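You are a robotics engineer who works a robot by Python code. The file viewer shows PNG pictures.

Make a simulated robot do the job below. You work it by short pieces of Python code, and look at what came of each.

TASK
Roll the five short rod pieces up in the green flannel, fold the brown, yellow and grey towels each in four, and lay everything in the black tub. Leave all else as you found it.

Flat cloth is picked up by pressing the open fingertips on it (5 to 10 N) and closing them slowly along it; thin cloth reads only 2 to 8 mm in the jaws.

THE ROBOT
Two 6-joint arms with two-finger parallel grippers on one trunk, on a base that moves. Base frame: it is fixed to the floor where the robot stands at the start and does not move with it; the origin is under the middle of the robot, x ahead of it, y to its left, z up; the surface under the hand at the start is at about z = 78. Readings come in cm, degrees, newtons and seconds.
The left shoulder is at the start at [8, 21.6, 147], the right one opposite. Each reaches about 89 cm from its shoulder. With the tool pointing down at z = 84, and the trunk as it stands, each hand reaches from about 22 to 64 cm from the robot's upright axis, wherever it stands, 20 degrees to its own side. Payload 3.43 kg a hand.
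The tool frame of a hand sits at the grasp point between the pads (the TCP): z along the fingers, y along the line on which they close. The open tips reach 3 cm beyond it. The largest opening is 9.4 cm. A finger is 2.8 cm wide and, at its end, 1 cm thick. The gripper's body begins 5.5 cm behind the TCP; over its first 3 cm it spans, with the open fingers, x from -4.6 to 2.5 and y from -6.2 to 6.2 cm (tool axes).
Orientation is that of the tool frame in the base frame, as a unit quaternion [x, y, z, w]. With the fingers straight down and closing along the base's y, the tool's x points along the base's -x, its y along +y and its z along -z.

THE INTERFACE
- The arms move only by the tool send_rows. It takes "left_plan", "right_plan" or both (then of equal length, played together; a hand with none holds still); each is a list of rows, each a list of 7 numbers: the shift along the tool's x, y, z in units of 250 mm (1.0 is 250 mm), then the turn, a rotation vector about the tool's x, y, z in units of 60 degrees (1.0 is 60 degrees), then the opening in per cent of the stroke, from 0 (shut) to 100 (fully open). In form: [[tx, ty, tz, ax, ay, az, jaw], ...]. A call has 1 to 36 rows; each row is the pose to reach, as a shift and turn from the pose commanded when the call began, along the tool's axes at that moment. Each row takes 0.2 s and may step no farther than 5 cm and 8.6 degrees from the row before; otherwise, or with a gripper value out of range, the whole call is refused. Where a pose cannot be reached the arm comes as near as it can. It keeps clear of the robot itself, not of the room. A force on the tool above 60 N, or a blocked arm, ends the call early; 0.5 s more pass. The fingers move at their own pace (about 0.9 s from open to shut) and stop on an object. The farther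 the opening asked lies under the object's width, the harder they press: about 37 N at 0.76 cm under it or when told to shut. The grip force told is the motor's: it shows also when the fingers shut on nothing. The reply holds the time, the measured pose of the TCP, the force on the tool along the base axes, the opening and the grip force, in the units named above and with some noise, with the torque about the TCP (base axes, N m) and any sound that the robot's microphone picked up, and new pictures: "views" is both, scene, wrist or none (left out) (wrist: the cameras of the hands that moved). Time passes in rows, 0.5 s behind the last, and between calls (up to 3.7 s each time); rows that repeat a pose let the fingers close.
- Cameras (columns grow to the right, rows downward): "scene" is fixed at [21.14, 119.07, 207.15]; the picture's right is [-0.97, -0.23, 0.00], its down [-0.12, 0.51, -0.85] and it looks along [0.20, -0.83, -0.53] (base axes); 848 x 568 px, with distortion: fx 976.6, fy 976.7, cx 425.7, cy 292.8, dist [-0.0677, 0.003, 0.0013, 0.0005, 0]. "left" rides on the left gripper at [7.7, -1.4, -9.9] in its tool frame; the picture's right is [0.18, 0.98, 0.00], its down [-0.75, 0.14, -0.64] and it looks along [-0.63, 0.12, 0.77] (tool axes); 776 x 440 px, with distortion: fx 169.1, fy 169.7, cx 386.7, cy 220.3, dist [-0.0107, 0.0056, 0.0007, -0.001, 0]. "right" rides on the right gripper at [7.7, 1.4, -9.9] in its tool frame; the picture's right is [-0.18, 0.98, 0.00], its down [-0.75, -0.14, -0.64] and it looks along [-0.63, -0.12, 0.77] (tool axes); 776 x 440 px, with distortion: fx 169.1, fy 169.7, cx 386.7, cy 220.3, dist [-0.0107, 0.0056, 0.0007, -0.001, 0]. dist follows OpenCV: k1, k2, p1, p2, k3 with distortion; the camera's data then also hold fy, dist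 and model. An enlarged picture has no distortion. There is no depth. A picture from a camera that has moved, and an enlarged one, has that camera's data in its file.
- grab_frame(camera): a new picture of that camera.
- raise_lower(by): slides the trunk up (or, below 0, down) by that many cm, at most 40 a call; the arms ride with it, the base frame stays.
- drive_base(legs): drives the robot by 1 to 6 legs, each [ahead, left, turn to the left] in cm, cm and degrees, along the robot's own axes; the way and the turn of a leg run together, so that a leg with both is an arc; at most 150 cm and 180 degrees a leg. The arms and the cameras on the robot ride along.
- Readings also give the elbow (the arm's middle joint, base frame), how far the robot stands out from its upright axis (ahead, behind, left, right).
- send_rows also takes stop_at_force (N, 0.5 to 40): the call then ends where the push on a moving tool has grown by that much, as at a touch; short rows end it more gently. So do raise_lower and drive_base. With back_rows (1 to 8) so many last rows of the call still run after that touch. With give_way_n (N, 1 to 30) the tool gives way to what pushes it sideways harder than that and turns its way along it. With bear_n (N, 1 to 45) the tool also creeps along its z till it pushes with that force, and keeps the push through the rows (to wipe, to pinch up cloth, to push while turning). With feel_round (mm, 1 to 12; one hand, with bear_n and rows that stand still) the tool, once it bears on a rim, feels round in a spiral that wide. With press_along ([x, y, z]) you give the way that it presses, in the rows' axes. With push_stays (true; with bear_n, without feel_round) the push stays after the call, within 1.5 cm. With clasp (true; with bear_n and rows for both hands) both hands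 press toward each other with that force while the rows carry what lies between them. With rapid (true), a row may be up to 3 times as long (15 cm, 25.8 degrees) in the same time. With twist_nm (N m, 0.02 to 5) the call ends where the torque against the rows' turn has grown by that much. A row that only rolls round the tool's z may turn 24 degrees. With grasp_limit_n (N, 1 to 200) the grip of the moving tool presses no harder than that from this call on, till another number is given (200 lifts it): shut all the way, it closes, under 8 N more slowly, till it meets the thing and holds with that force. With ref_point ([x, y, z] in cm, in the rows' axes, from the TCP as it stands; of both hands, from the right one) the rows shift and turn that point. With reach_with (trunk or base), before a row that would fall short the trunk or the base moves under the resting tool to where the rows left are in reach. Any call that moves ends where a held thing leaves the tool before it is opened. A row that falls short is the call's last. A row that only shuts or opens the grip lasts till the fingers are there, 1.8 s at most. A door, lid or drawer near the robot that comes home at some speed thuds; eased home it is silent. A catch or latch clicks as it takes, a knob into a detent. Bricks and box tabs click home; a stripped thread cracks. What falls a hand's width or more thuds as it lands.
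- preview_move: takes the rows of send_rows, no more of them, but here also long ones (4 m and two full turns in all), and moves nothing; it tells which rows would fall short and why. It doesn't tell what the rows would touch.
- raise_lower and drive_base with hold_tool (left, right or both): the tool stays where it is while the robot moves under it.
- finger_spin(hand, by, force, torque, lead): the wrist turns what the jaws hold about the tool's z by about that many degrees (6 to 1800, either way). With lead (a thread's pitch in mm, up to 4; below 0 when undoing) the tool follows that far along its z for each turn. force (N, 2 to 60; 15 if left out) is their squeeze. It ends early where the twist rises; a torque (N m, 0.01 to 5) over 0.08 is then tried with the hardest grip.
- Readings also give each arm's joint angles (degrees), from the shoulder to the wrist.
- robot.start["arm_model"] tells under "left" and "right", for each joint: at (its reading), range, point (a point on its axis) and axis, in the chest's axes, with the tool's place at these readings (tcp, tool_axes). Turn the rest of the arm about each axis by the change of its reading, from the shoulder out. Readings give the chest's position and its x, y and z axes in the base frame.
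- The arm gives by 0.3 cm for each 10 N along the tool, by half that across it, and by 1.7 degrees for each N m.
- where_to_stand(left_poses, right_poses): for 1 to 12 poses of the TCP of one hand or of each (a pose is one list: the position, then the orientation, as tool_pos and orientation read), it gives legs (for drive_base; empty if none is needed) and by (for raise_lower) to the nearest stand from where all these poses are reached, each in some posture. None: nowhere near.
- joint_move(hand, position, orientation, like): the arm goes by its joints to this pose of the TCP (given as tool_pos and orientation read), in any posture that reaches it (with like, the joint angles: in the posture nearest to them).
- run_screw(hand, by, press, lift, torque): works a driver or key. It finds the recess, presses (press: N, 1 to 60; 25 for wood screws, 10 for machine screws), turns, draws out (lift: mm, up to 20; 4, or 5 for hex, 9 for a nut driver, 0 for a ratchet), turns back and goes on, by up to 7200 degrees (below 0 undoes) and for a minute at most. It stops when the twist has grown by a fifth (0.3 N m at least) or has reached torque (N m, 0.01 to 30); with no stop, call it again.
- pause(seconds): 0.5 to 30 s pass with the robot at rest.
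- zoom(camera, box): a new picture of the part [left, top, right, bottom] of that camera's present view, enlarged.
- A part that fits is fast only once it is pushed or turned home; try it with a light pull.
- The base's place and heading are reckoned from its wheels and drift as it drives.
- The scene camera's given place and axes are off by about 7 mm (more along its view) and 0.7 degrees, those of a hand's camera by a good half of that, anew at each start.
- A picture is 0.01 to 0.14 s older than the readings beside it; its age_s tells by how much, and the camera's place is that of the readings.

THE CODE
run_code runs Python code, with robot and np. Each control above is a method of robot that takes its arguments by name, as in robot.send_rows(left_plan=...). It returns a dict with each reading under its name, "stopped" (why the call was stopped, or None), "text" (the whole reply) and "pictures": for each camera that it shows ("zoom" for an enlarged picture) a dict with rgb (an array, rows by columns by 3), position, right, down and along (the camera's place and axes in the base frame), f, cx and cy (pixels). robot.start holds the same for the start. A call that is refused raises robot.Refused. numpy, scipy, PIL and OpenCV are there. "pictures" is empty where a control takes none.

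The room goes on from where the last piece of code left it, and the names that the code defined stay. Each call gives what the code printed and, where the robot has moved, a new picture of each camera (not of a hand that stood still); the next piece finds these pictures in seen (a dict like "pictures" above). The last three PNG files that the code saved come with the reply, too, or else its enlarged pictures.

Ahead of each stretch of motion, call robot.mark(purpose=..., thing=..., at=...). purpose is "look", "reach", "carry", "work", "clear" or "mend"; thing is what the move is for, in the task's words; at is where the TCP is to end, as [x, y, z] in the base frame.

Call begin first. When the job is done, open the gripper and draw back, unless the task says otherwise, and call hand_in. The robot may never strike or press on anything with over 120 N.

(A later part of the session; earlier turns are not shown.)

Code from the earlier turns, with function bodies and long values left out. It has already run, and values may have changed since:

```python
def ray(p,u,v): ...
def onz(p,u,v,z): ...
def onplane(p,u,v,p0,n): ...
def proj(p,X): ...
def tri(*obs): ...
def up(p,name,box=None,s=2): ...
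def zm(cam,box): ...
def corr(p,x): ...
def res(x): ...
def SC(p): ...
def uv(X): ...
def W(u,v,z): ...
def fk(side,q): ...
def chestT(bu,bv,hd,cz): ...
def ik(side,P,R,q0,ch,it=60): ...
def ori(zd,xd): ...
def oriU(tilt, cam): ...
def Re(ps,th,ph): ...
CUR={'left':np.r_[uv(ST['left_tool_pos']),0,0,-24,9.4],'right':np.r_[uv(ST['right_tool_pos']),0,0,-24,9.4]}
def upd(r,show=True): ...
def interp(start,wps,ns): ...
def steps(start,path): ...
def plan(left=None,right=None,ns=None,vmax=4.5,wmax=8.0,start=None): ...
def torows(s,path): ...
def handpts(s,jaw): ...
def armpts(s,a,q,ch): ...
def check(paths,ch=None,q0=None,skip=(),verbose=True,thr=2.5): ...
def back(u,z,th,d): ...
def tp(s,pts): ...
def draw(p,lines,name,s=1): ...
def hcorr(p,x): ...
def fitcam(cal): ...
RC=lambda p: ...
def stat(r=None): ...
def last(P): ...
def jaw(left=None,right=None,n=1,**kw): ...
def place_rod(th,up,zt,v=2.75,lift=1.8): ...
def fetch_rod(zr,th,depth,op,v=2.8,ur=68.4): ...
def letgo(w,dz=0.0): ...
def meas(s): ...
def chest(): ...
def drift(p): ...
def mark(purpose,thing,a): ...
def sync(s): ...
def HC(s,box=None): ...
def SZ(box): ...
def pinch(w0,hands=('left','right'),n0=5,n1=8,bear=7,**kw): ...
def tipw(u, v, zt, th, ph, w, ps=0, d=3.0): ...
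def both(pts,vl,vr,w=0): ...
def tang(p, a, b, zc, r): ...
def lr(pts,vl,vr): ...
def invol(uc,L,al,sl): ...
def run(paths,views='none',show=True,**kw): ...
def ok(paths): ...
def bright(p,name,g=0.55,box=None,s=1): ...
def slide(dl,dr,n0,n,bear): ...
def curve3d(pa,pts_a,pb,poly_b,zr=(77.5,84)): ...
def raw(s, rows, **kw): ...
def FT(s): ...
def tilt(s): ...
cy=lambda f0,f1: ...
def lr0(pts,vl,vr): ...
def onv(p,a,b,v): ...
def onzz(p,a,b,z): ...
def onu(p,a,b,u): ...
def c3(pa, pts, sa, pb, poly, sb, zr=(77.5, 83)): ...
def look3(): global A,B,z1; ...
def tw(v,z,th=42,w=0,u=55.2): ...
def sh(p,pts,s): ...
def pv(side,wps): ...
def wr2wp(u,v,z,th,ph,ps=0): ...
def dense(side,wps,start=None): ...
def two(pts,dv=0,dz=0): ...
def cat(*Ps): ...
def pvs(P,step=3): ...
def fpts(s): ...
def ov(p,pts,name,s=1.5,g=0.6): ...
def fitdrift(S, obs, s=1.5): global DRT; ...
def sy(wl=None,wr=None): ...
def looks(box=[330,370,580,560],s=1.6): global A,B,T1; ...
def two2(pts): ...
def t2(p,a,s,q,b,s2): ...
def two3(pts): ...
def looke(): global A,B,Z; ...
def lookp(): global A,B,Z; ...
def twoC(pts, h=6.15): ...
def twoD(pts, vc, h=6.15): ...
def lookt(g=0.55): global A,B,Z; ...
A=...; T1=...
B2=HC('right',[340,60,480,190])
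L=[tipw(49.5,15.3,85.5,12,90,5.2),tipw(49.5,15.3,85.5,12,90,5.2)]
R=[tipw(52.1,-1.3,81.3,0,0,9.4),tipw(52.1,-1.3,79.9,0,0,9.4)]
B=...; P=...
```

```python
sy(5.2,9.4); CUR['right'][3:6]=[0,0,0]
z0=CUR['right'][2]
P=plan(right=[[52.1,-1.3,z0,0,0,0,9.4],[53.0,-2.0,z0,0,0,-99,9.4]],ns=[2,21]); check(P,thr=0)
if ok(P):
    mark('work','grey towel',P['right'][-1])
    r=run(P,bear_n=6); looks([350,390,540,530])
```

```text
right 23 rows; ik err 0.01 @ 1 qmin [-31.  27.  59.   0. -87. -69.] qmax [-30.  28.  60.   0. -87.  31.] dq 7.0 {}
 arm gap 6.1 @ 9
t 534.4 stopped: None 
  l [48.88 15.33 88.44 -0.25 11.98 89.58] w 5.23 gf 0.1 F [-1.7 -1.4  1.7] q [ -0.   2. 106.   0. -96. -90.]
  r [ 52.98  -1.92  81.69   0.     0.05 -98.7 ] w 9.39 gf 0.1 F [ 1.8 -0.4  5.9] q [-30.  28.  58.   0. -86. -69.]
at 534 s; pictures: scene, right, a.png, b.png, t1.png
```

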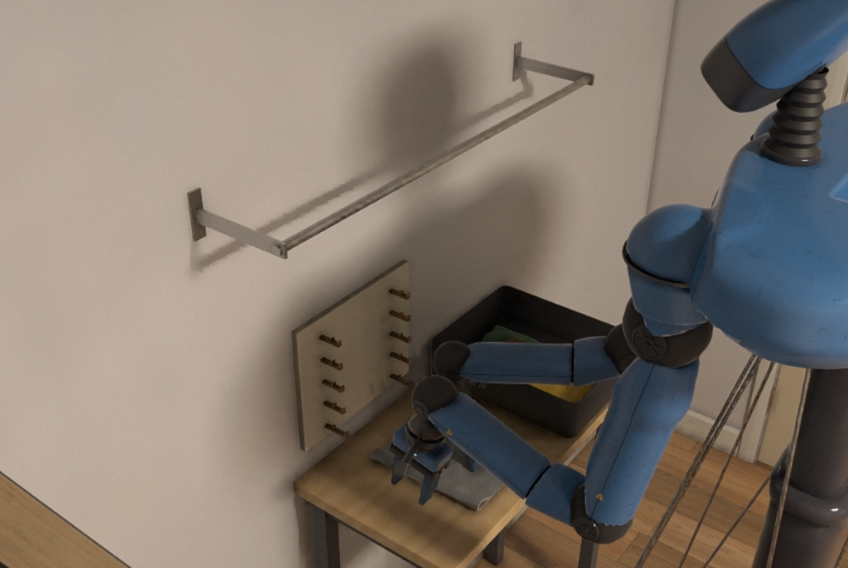

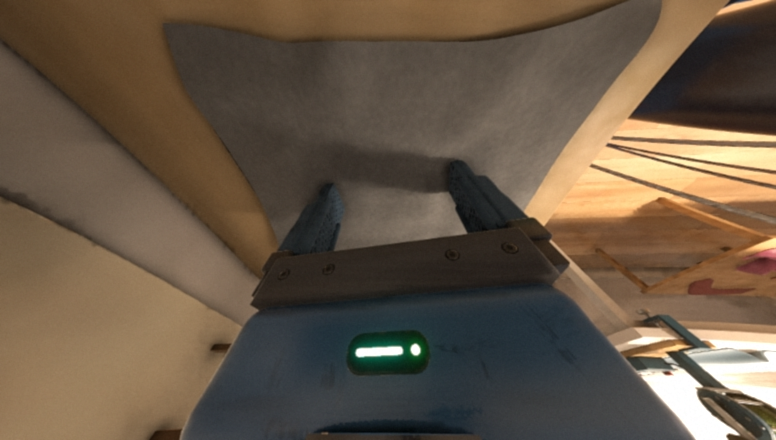

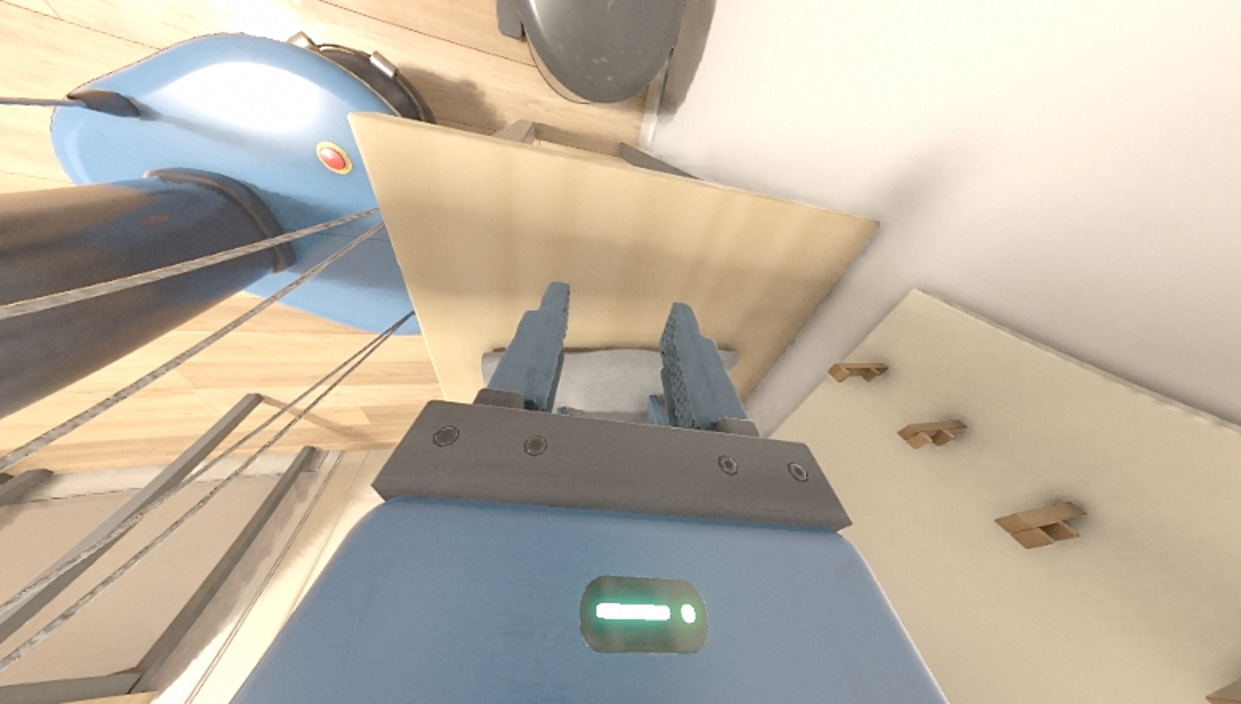

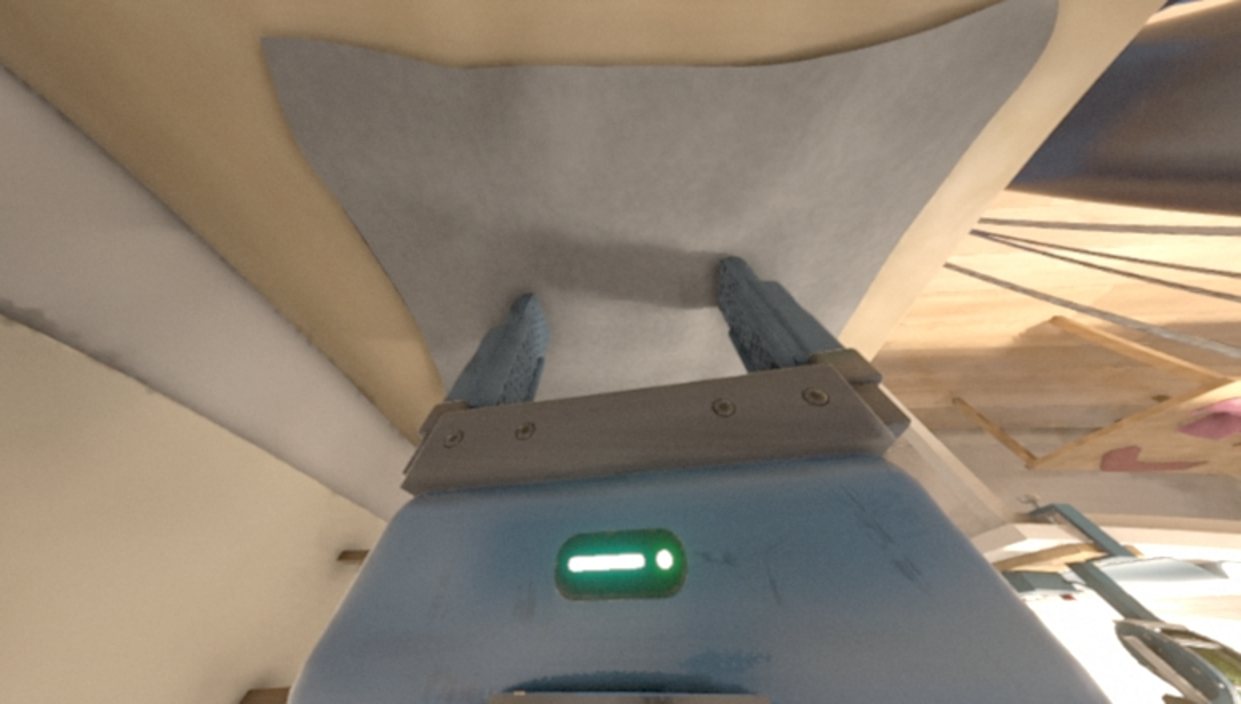

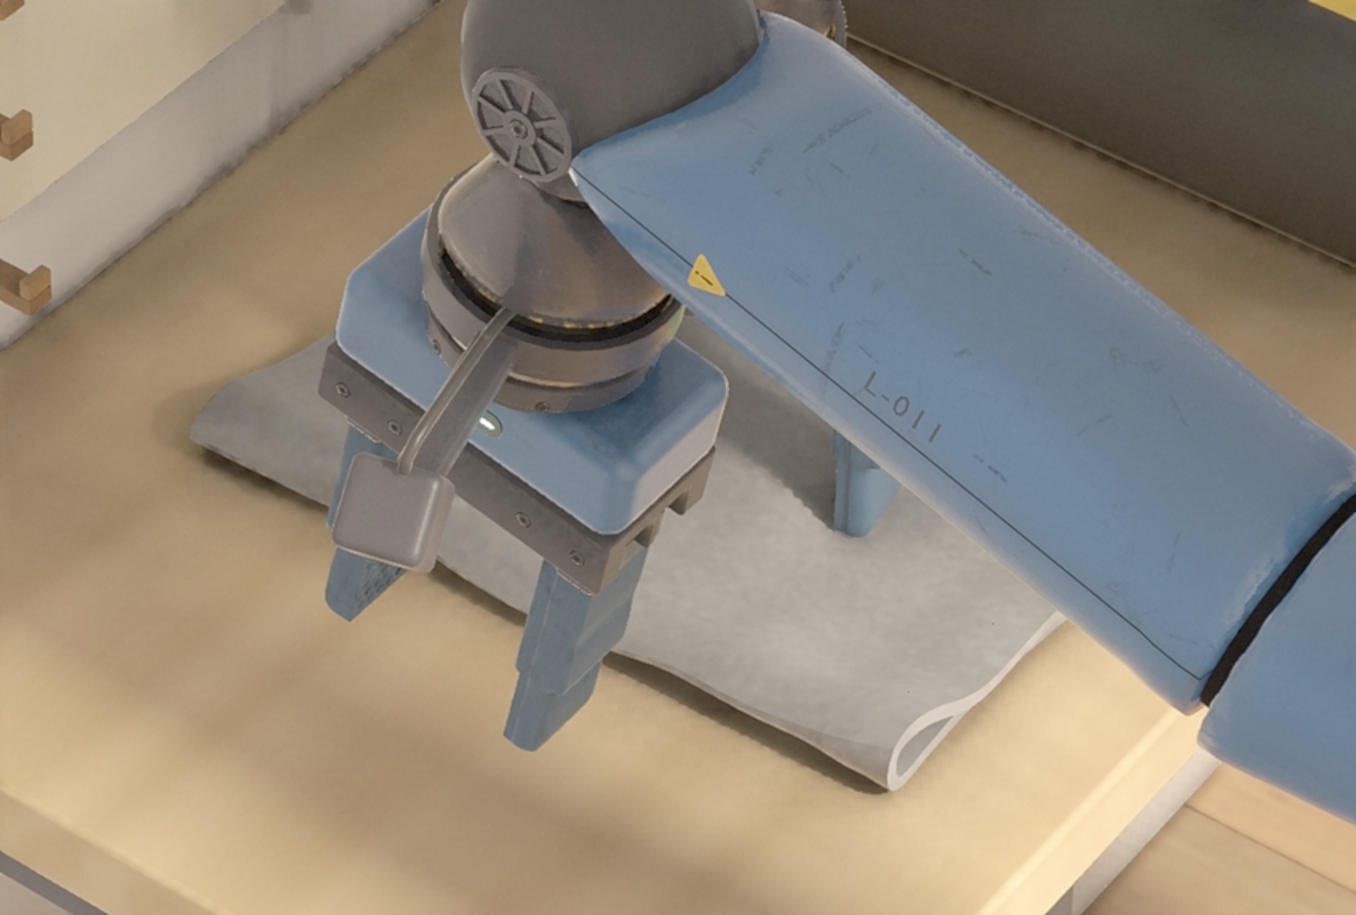

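```python
s=1.6
print('fold far',onzz(T1,190/s,432/s,79.3).round(2),onzz(A,739/s,354/s,79.3).round(2),'fold near',onzz(T1,890/s,775/s,79.3).round(2),onzz(A,482/s,360/s,79.3).round(2))
print('far edge',[onzz(B,x/s,y/s,78.9).round(2) for x,y in [(262,40),(285,125),(330,195),(385,272),(440,385)]])
print('near edge',[onzz(B,x/s,y/s,78.9).round(2) for x,y in [(1058,5),(1040,60),(985,130),(910,228),(842,335)]])
print('near edge T1',[onzz(T1,x/s,y/s,78.9).round(2) for x,y in [(990,685),(1055,620)]])
print('hem top',[onzz(B,x/s,y/s,78.9).round(2) for x,y in [(470,67),(640,66),(800,60),(940,28)]])
print('fold mid',onzz(A,610/s,350/s,79.2).round(2),onzz(T1,490/s,595/s,79.2).round(2))
```

```text
fold far [65.31  7.96 79.3 ] [65.81  7.03 79.3 ] fold near [40.58  6.94 79.3 ] [40.58  6.12 79.3 ]
far edge [array([ 64.23, -11.15,  78.9 ]), array([65.25, -9.27, 78.9 ]), array([65.29, -7.13, 78.9 ]), array([65.01, -3.84, 78.9 ]), array([66.03,  4.13, 78.9 ])]
near edge [array([ 40.7 , -10.89,  78.9 ]), array([40.08, -9.86, 78.9 ]), array([40.25, -8.27, 78.9 ]), array([40.66, -5.01, 78.9 ]), array([40.73,  0.87, 78.9 ])]
near edge T1 [array([40.57,  1.87, 78.9 ]), array([40.56, -1.51, 78.9 ])]
hem top [array([ 58.19, -10.5 ,  78.9 ]), array([ 52.7 , -10.35,  78.9 ]), array([ 47.58, -10.3 ,  78.9 ]), array([ 43.65, -10.74,  78.9 ])]
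fold mid [51.5   7.29 79.2 ] [53.98  7.95 79.2 ]
at 534 s; pictures: none, as the robot has not moved
```

```python
sy(5.2,9.4)
CUR['right'][3:6]=[0,0,-98.7]
L=[tipw(50,14.8,85.3,11,90,5.2),tipw(52.3,9,83,4,90,5.2,-0.5),tipw(53.05,4.9,81.0,0,90,5.2,-1.3),tipw(53.05,4.9,79.0,0,90,5.2,-1.3)]
R=[tipw(53.0,-2.1,80.8,0,-98.5,9.4),tipw(52.8,-6.3,81.5,0,-92,6.2,-1),tipw(52.75,-7.45,80.6,0,-90,5.2,-1.3),tipw(52.75,-7.45,78.9,0,-90,5.2,-1.3)]
P=plan(left=L,right=R,ns=[3,3,3,4]); check(P,thr=0.5)
if ok(P):
    mark('reach','grey towel',P['left'][-1])
    r=run(P)
    if not r['stopped']:
        mark('work','grey towel',CUR['left'])
        r=pinch(5.2,('left','right'),4,10,8)
    lookp()
```

```text
left 13 rows; ik err 0.01 @ 10 qmin [-13.   3.  75.  -1. -98. -89.] qmax [ -0.  17. 105.   0. -93. -78.] dq 6.0 {}
right 13 rows; ik err 0.01 @ 2 qmin [-30.  22.  59.   0. -94. -69.] qmax [-24.  28.  71.   0. -87. -65.] dq 3.0 {}
 arm gap 3.2 @ 12
t 537.5 stopped: None 
  l [53.09  4.85 82.02 -1.3  -0.04 90.04] w 5.23 gf 0.1 F [ 0.1 -1.   1.8] q [-13.  17.  76.  -0. -93. -78.]
  r [ 52.8   -7.52  81.78  -1.3    0.26 -90.63] w 4.97 gf 0.2 F [ 0.1 -0.4  2.6] q [-24.  22.  67.  -0. -90. -65.]
t 542.2 stopped: stopped in row 12 (right hand): the held thing left the tool; the commanded pose is now the measured one 
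  l [53.19  4.81 81.98 -1.33  0.13 90.02] w 1.3 gf 15.2 F [-0.9 -0.4  5. ] q [-13.  18.  75.   0. -93. -78.]
  r [ 53.07  -7.37  81.98  -1.19   0.79 -90.51] w 1.4 gf 0.2 F [1.8 1.4 0.4] q [-24.  23.  68.  -0. -89. -65.]
at 542 s; pictures: scene, right, left, a.png, b.png, z.png
```

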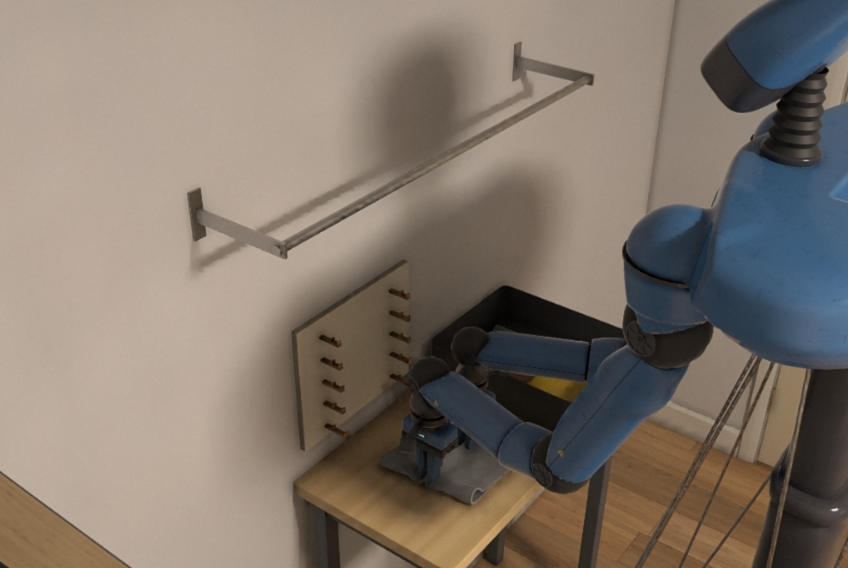

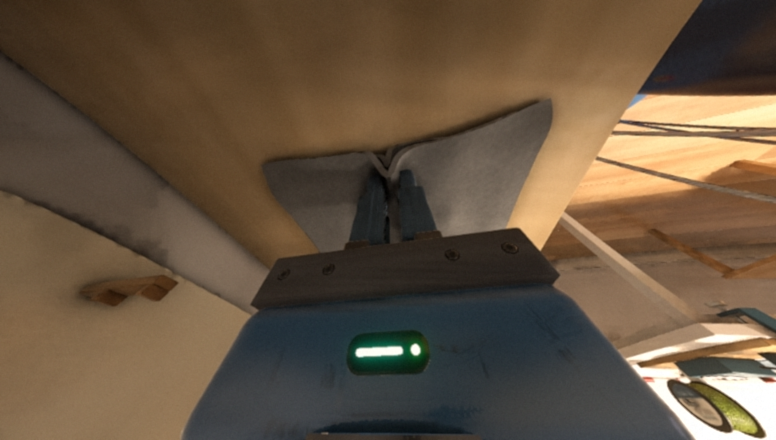

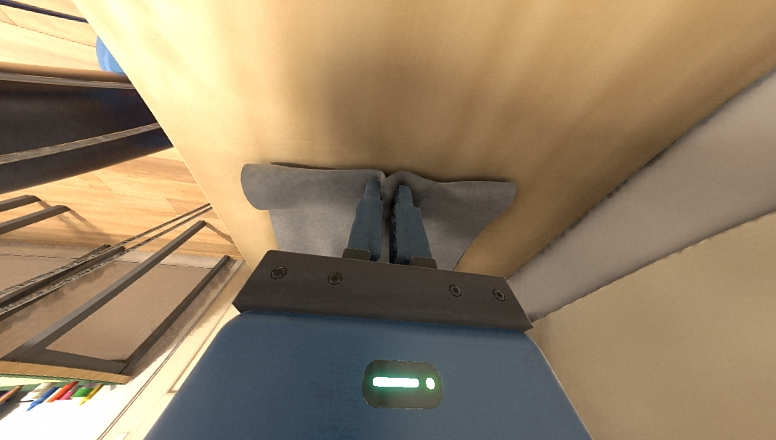

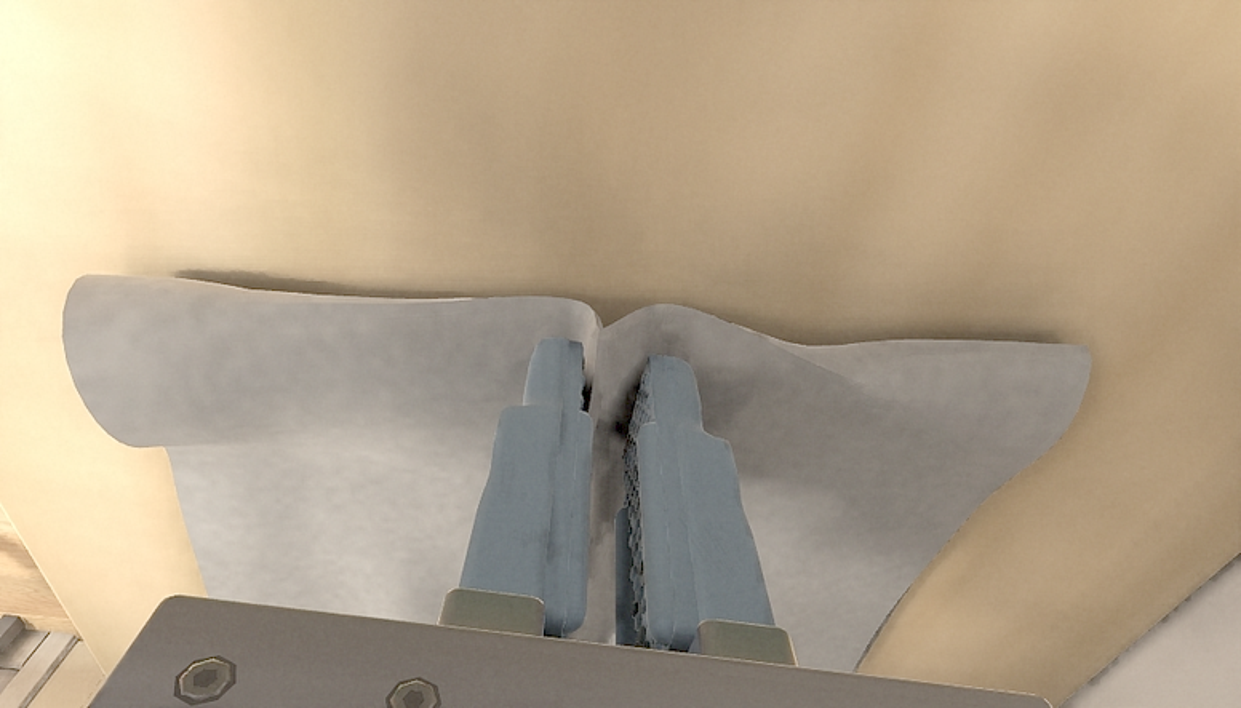

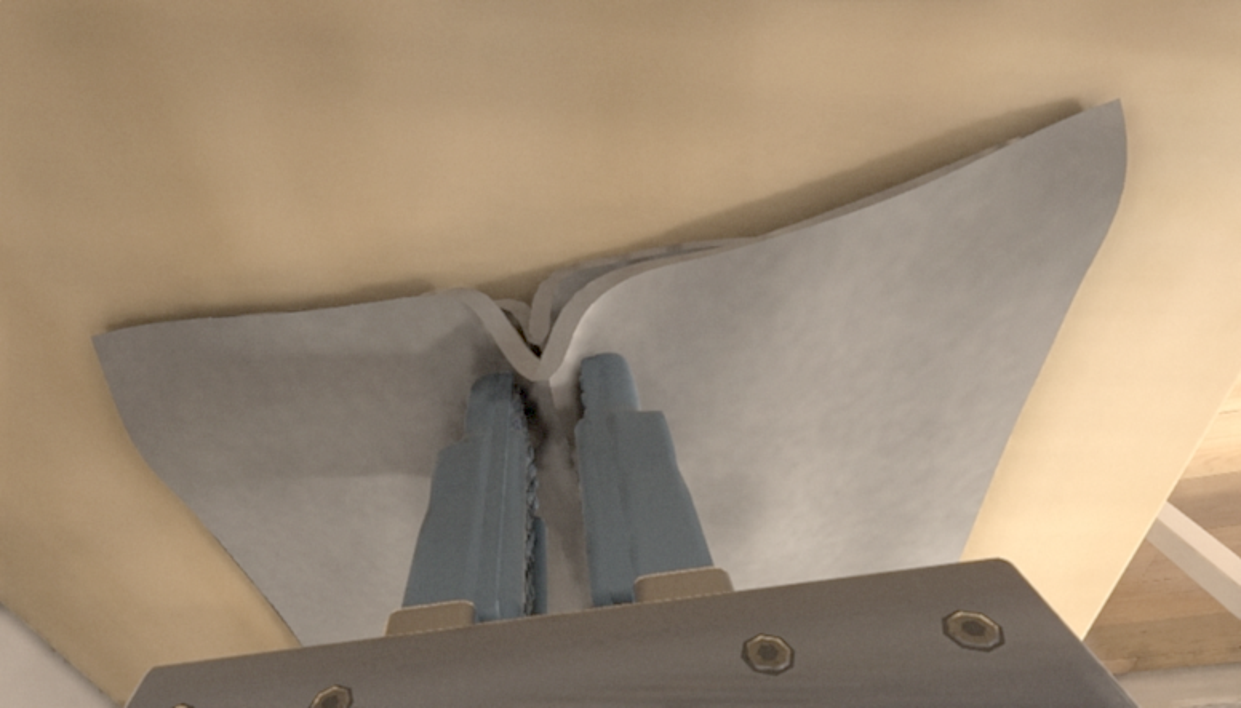

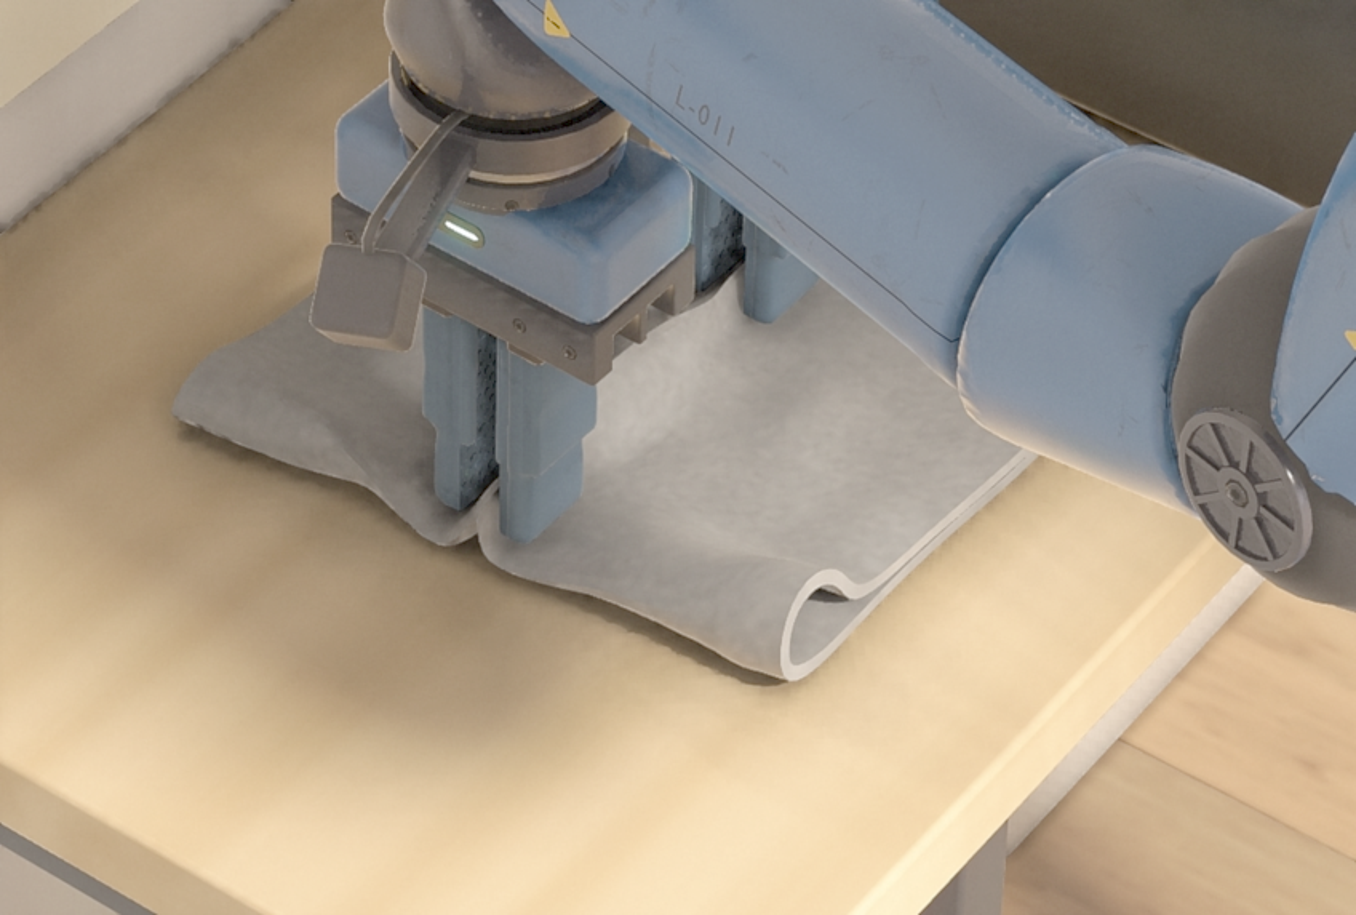

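```python
r=pinch(1.3,('left','right'),2,3,8)
A=HC('left',[355,140,425,210]); bright(A,'/tmp/a.png',s=1.3,g=0.55)
B=HC('right',[355,130,425,195]); bright(B,'/tmp/b.png',s=1.3,g=0.45)
Z=SZ([365,400,545,540]); bright(Z,'/tmp/z.png',g=0.55,s=1.6)
```

```text
t 544.6 stopped: None 
  l [53.24  4.82 82.05 -1.37  0.29 90.07] w 1.04 gf 34.5 F [ 0.2 -2.1  8.3] q [-13.  18.  75.   0. -92. -78.]
  r [ 53.12  -7.28  81.77  -1.19   1.08 -90.51] w 0.88 gf 22.8 F [1.1 1.2 8. ] q [-24.  23.  67.  -0. -89. -65.]
at 545 s; pictures: scene, right, a.png, b.png, z.png
```

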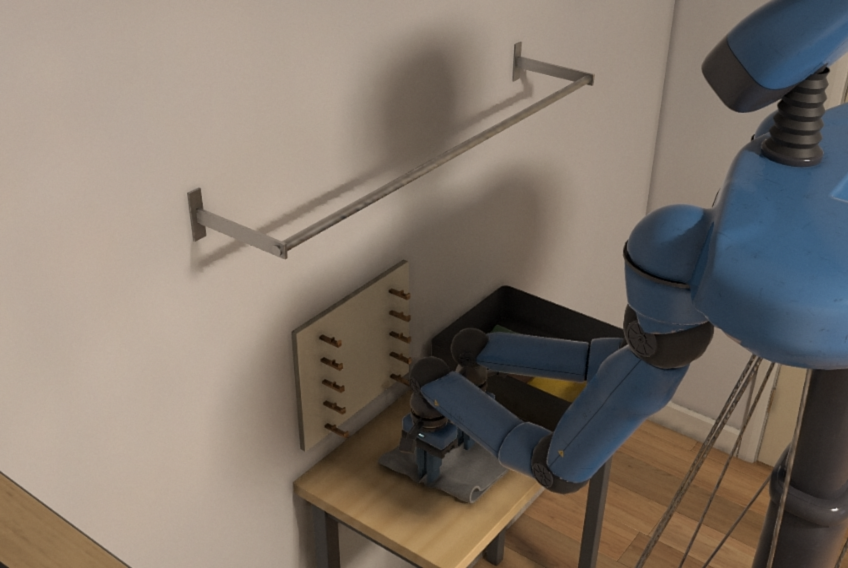

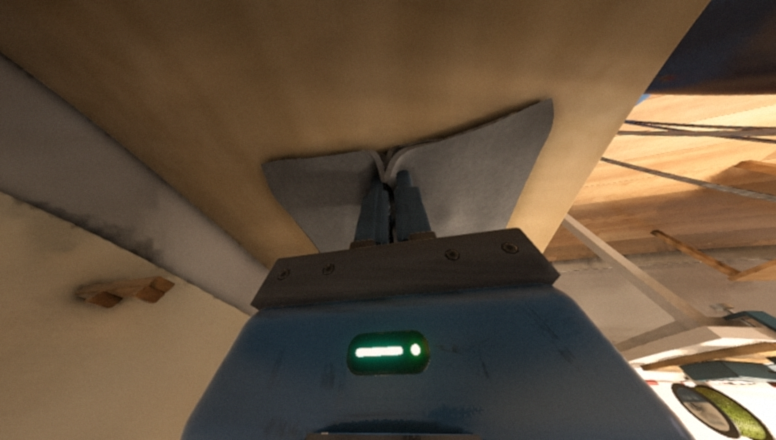

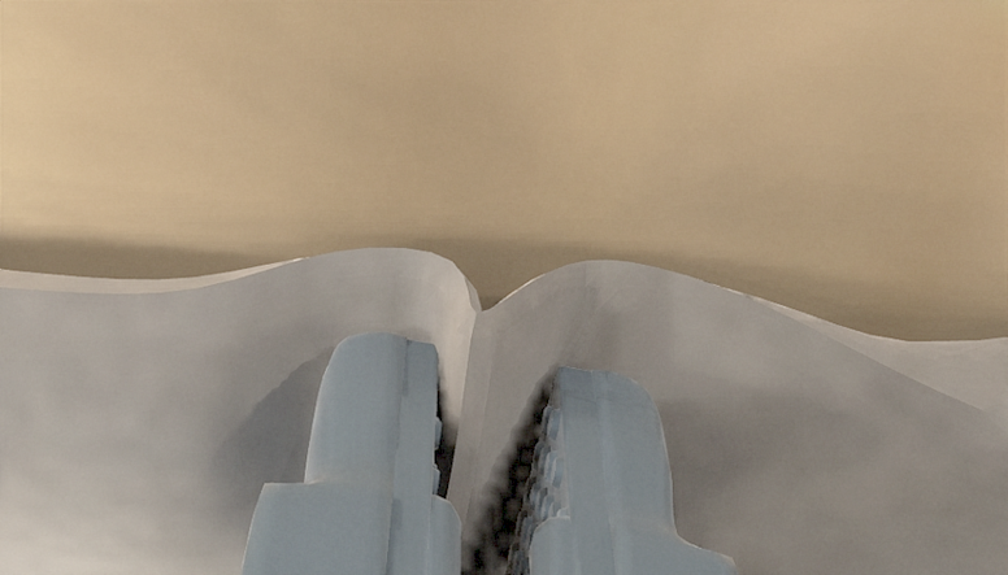

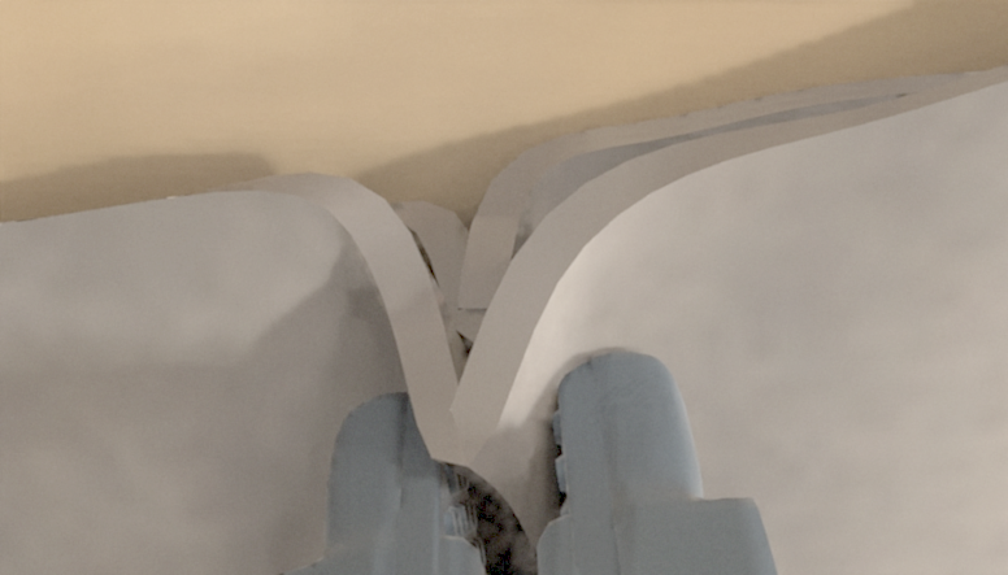

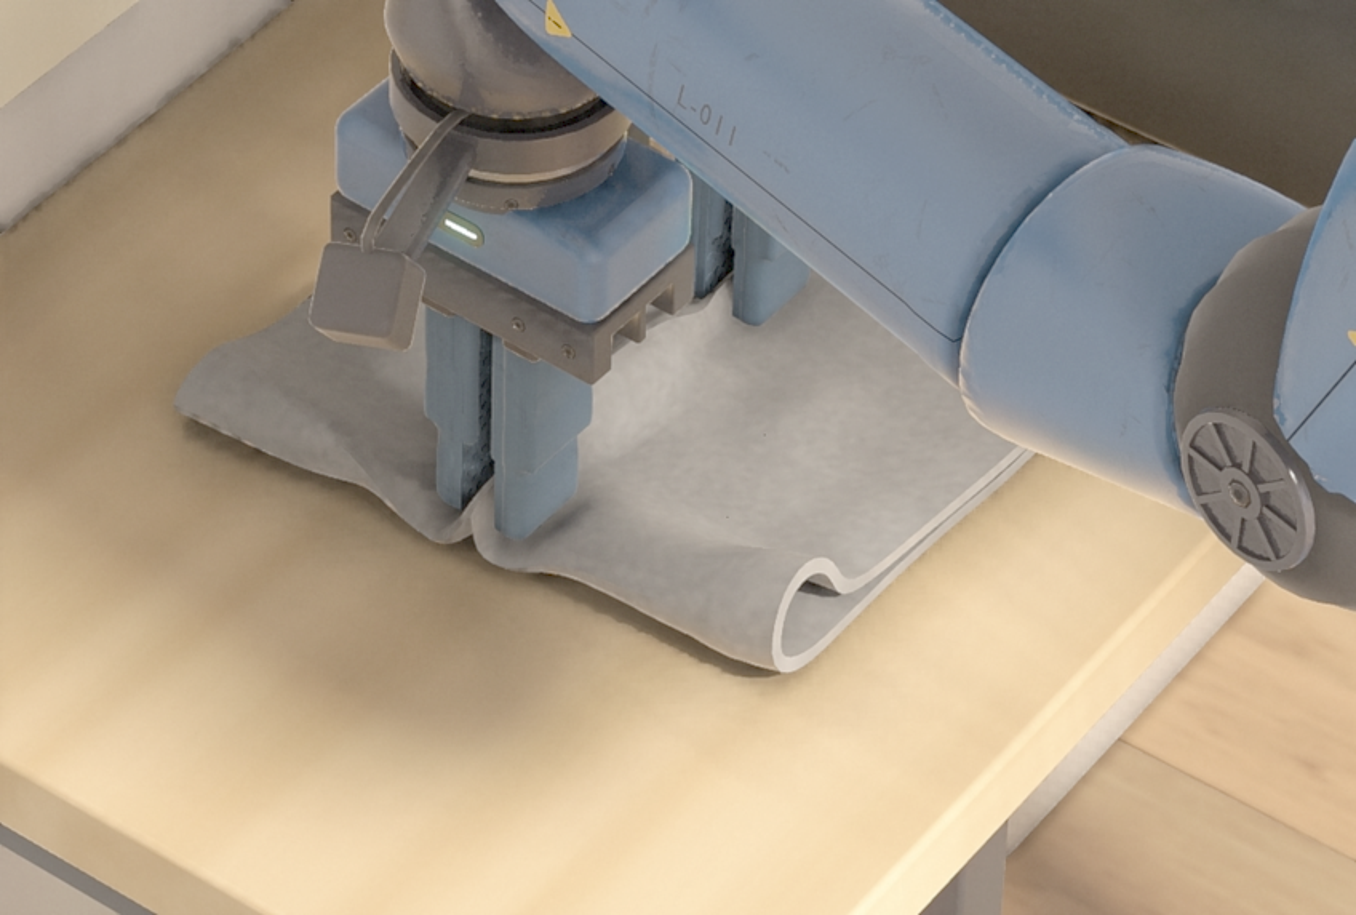

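```python
sy(0,0)
D=dict(left=[tipw(53.2,4.85,83.5,1,90,0,-1),tipw(53.4,4.85,89.0,8,90,0,0)],right=[tipw(53.1,-7.35,83.5,1,-90,0,-1),tipw(53.4,-7.4,89.0,8,-90,0,0)])
P=plan(**D,ns=[5,5]); check(P,thr=1)
if ok(P):
    mark('carry','grey towel',P['left'][-1])
    r=run(P); lookp()
```

```text
left 10 rows; ik err 0.0 @ 9 qmin [ -14.   15.   76.   -2. -104.  -78.] qmax [-13.  18.  97.  -0. -93. -76.] dq 4.0 {}
right 10 rows; ik err 0.0 @ 9 qmin [ -26.   20.   67.   -3. -102.  -65.] qmax [-24.  23.  90.  -0. -89. -65.] dq 4.0 {}
 arm gap 2.9 @ 0
t 547.1 stopped: None 
  l [53.02  4.81 91.64  0.47  7.6  90.56] w 0.86 gf 26.4 F [-1.1 -0.4  0.6] q [ -14.   14.   97.   -2. -104.  -76.]
  r [ 53.03  -7.52  91.45   0.99   7.57 -88.92] w 0.81 gf 20.3 F [ 0.8  0.8 -0.4] q [ -25.   20.   89.   -3. -102.  -66.]
at 547 s; pictures: scene, right, left, a.png, b.png, z.png
```

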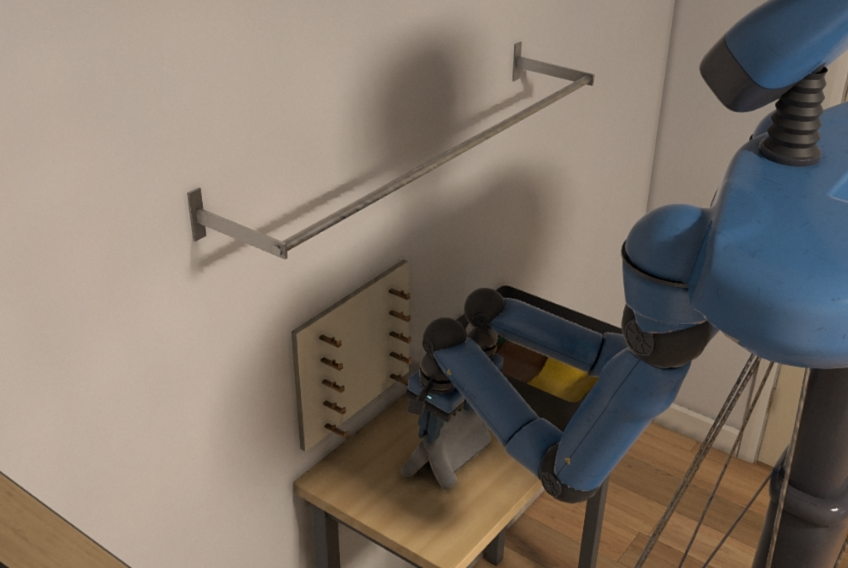

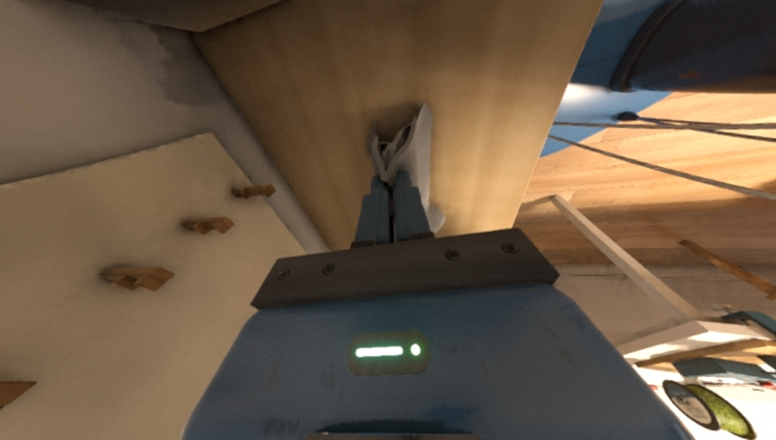

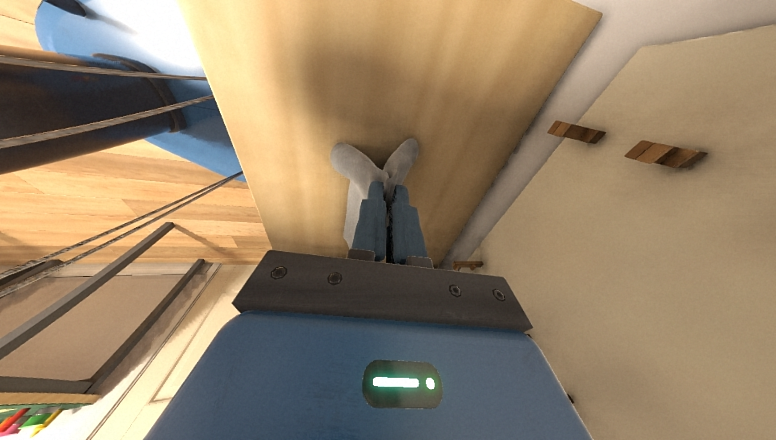

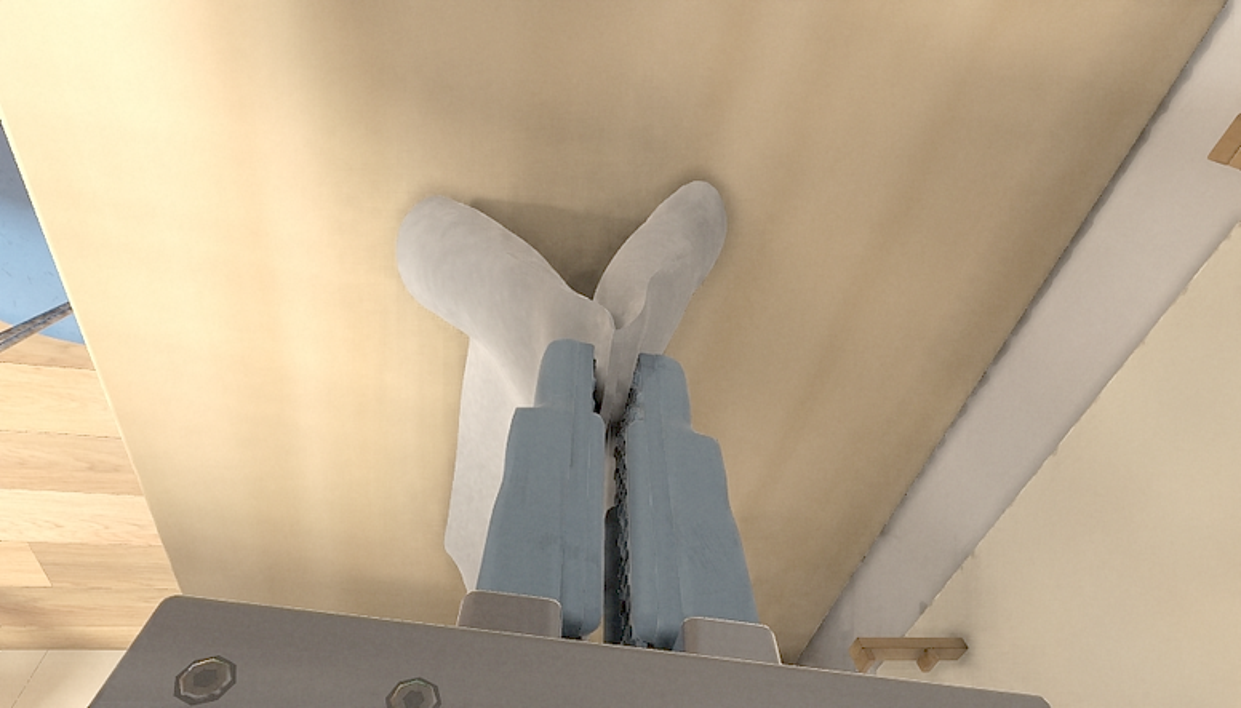

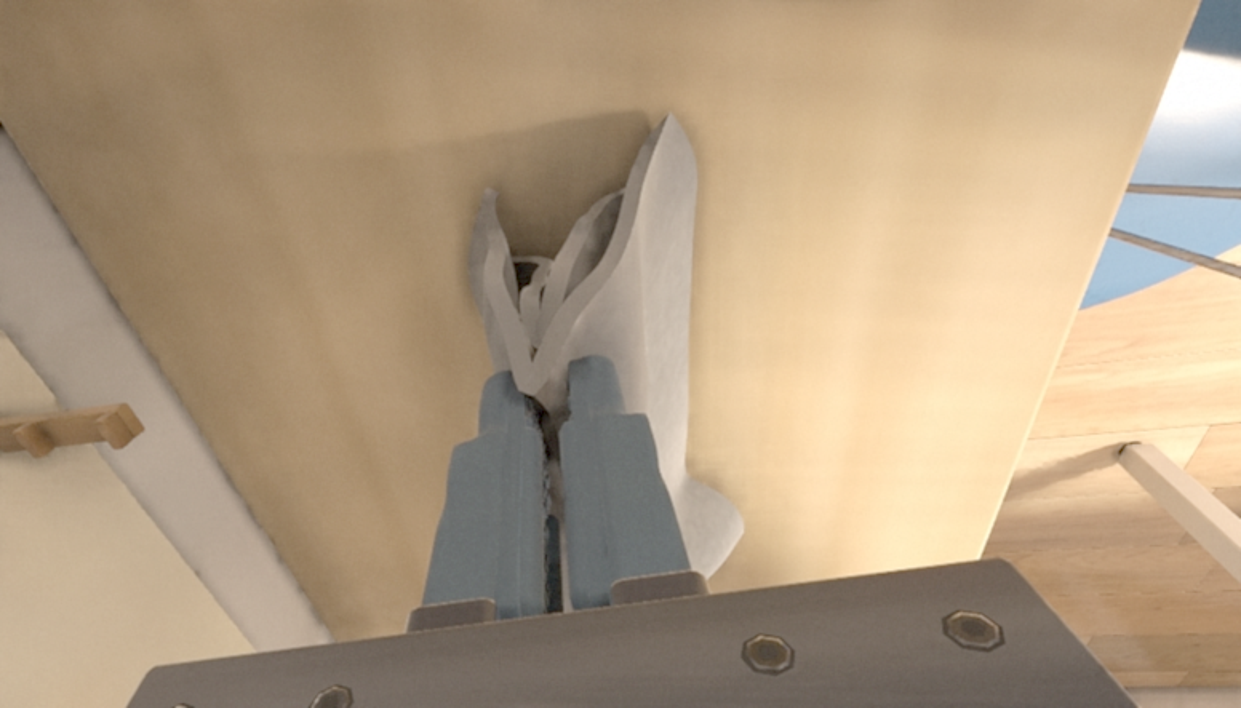

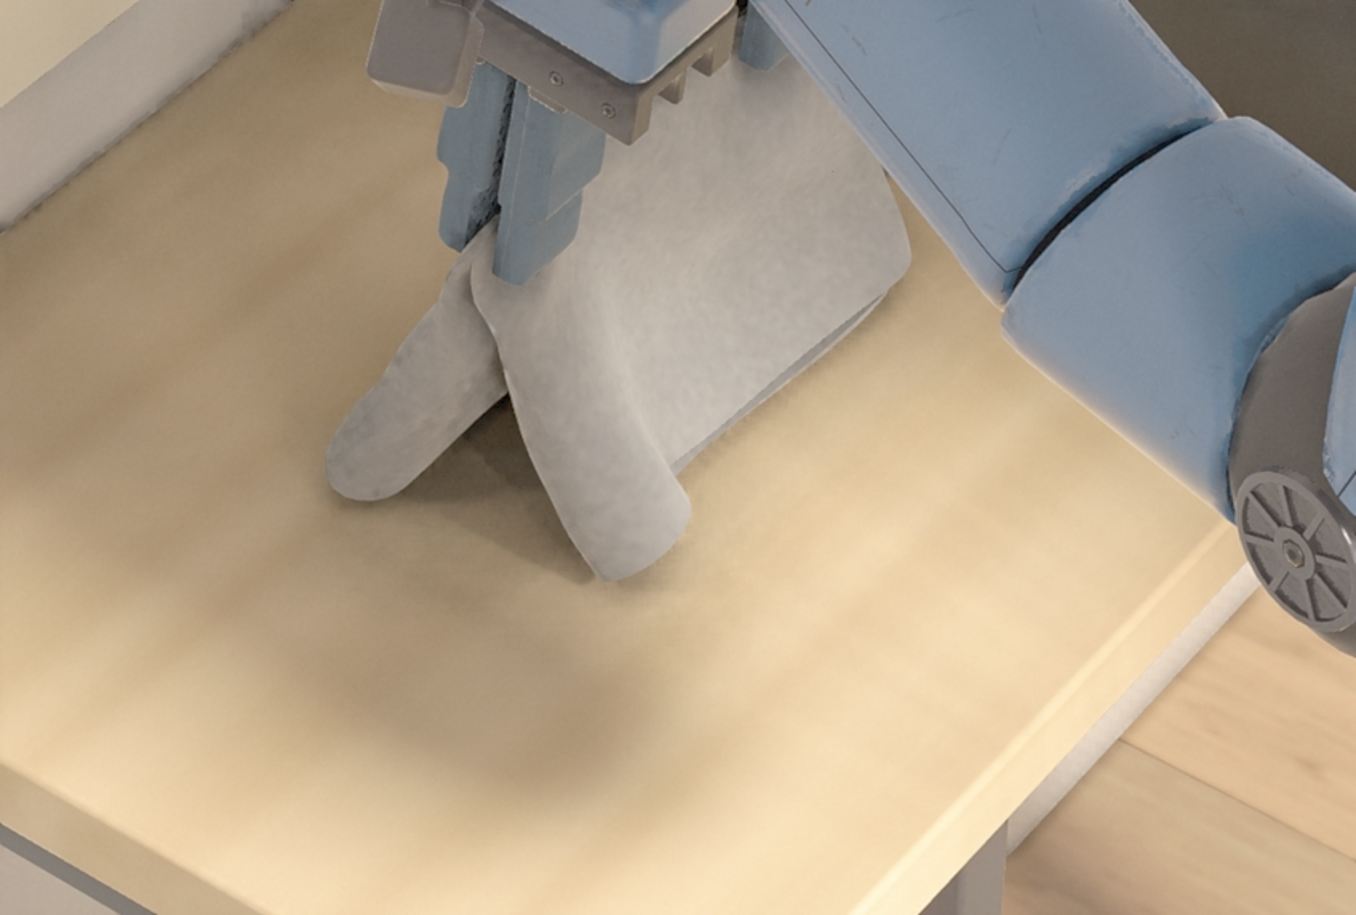

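```python
sy(0,0)
vc=-31.6
D=twoC([(54,-2.8,98.5,23,0),(55.5,-11,101.3,30,0),(58,-24,101.3,31,0),(60.5,vc,99.5,33,0)])
P=plan(**D,ns=[5,4,4,5])
Q=check(P,thr=3)
if ok(P):
    mark('carry','grey towel',P['left'][-1])
    r=run(P); lookt()
```

```text
left 18 rows; ik err 0.01 @ 17 qmin [ -46.   12.   70.  -23. -106.  -76.] qmax [-14.  39. 117.  -2. -85. -47.] dq 6.0 {}
right 18 rows; ik err 0.0 @ 17 qmin [ -27.   11.   91.  -11. -105. -102.] qmax [ 14.  19. 120.   8. -93. -66.] dq 6.0 {}
 arm gap 3.1 @ 5
t 551.7 stopped: None 
  l [ 58.92 -25.38 102.08   0.24  32.92  89.93] w 0.83 gf 25.5 F [-0.3 -1.   0.9] q [-46.  39.  70. -23. -85. -47.]
  r [ 58.9  -37.66 102.2   -0.37  32.58 -90.52] w 0.75 gf 18.6 F [ 1.3 -0.4  1.5] q [  14.   15.  110.    7.  -94. -102.]
at 552 s; pictures: scene, right, left, a.png, b.png, z.png
```

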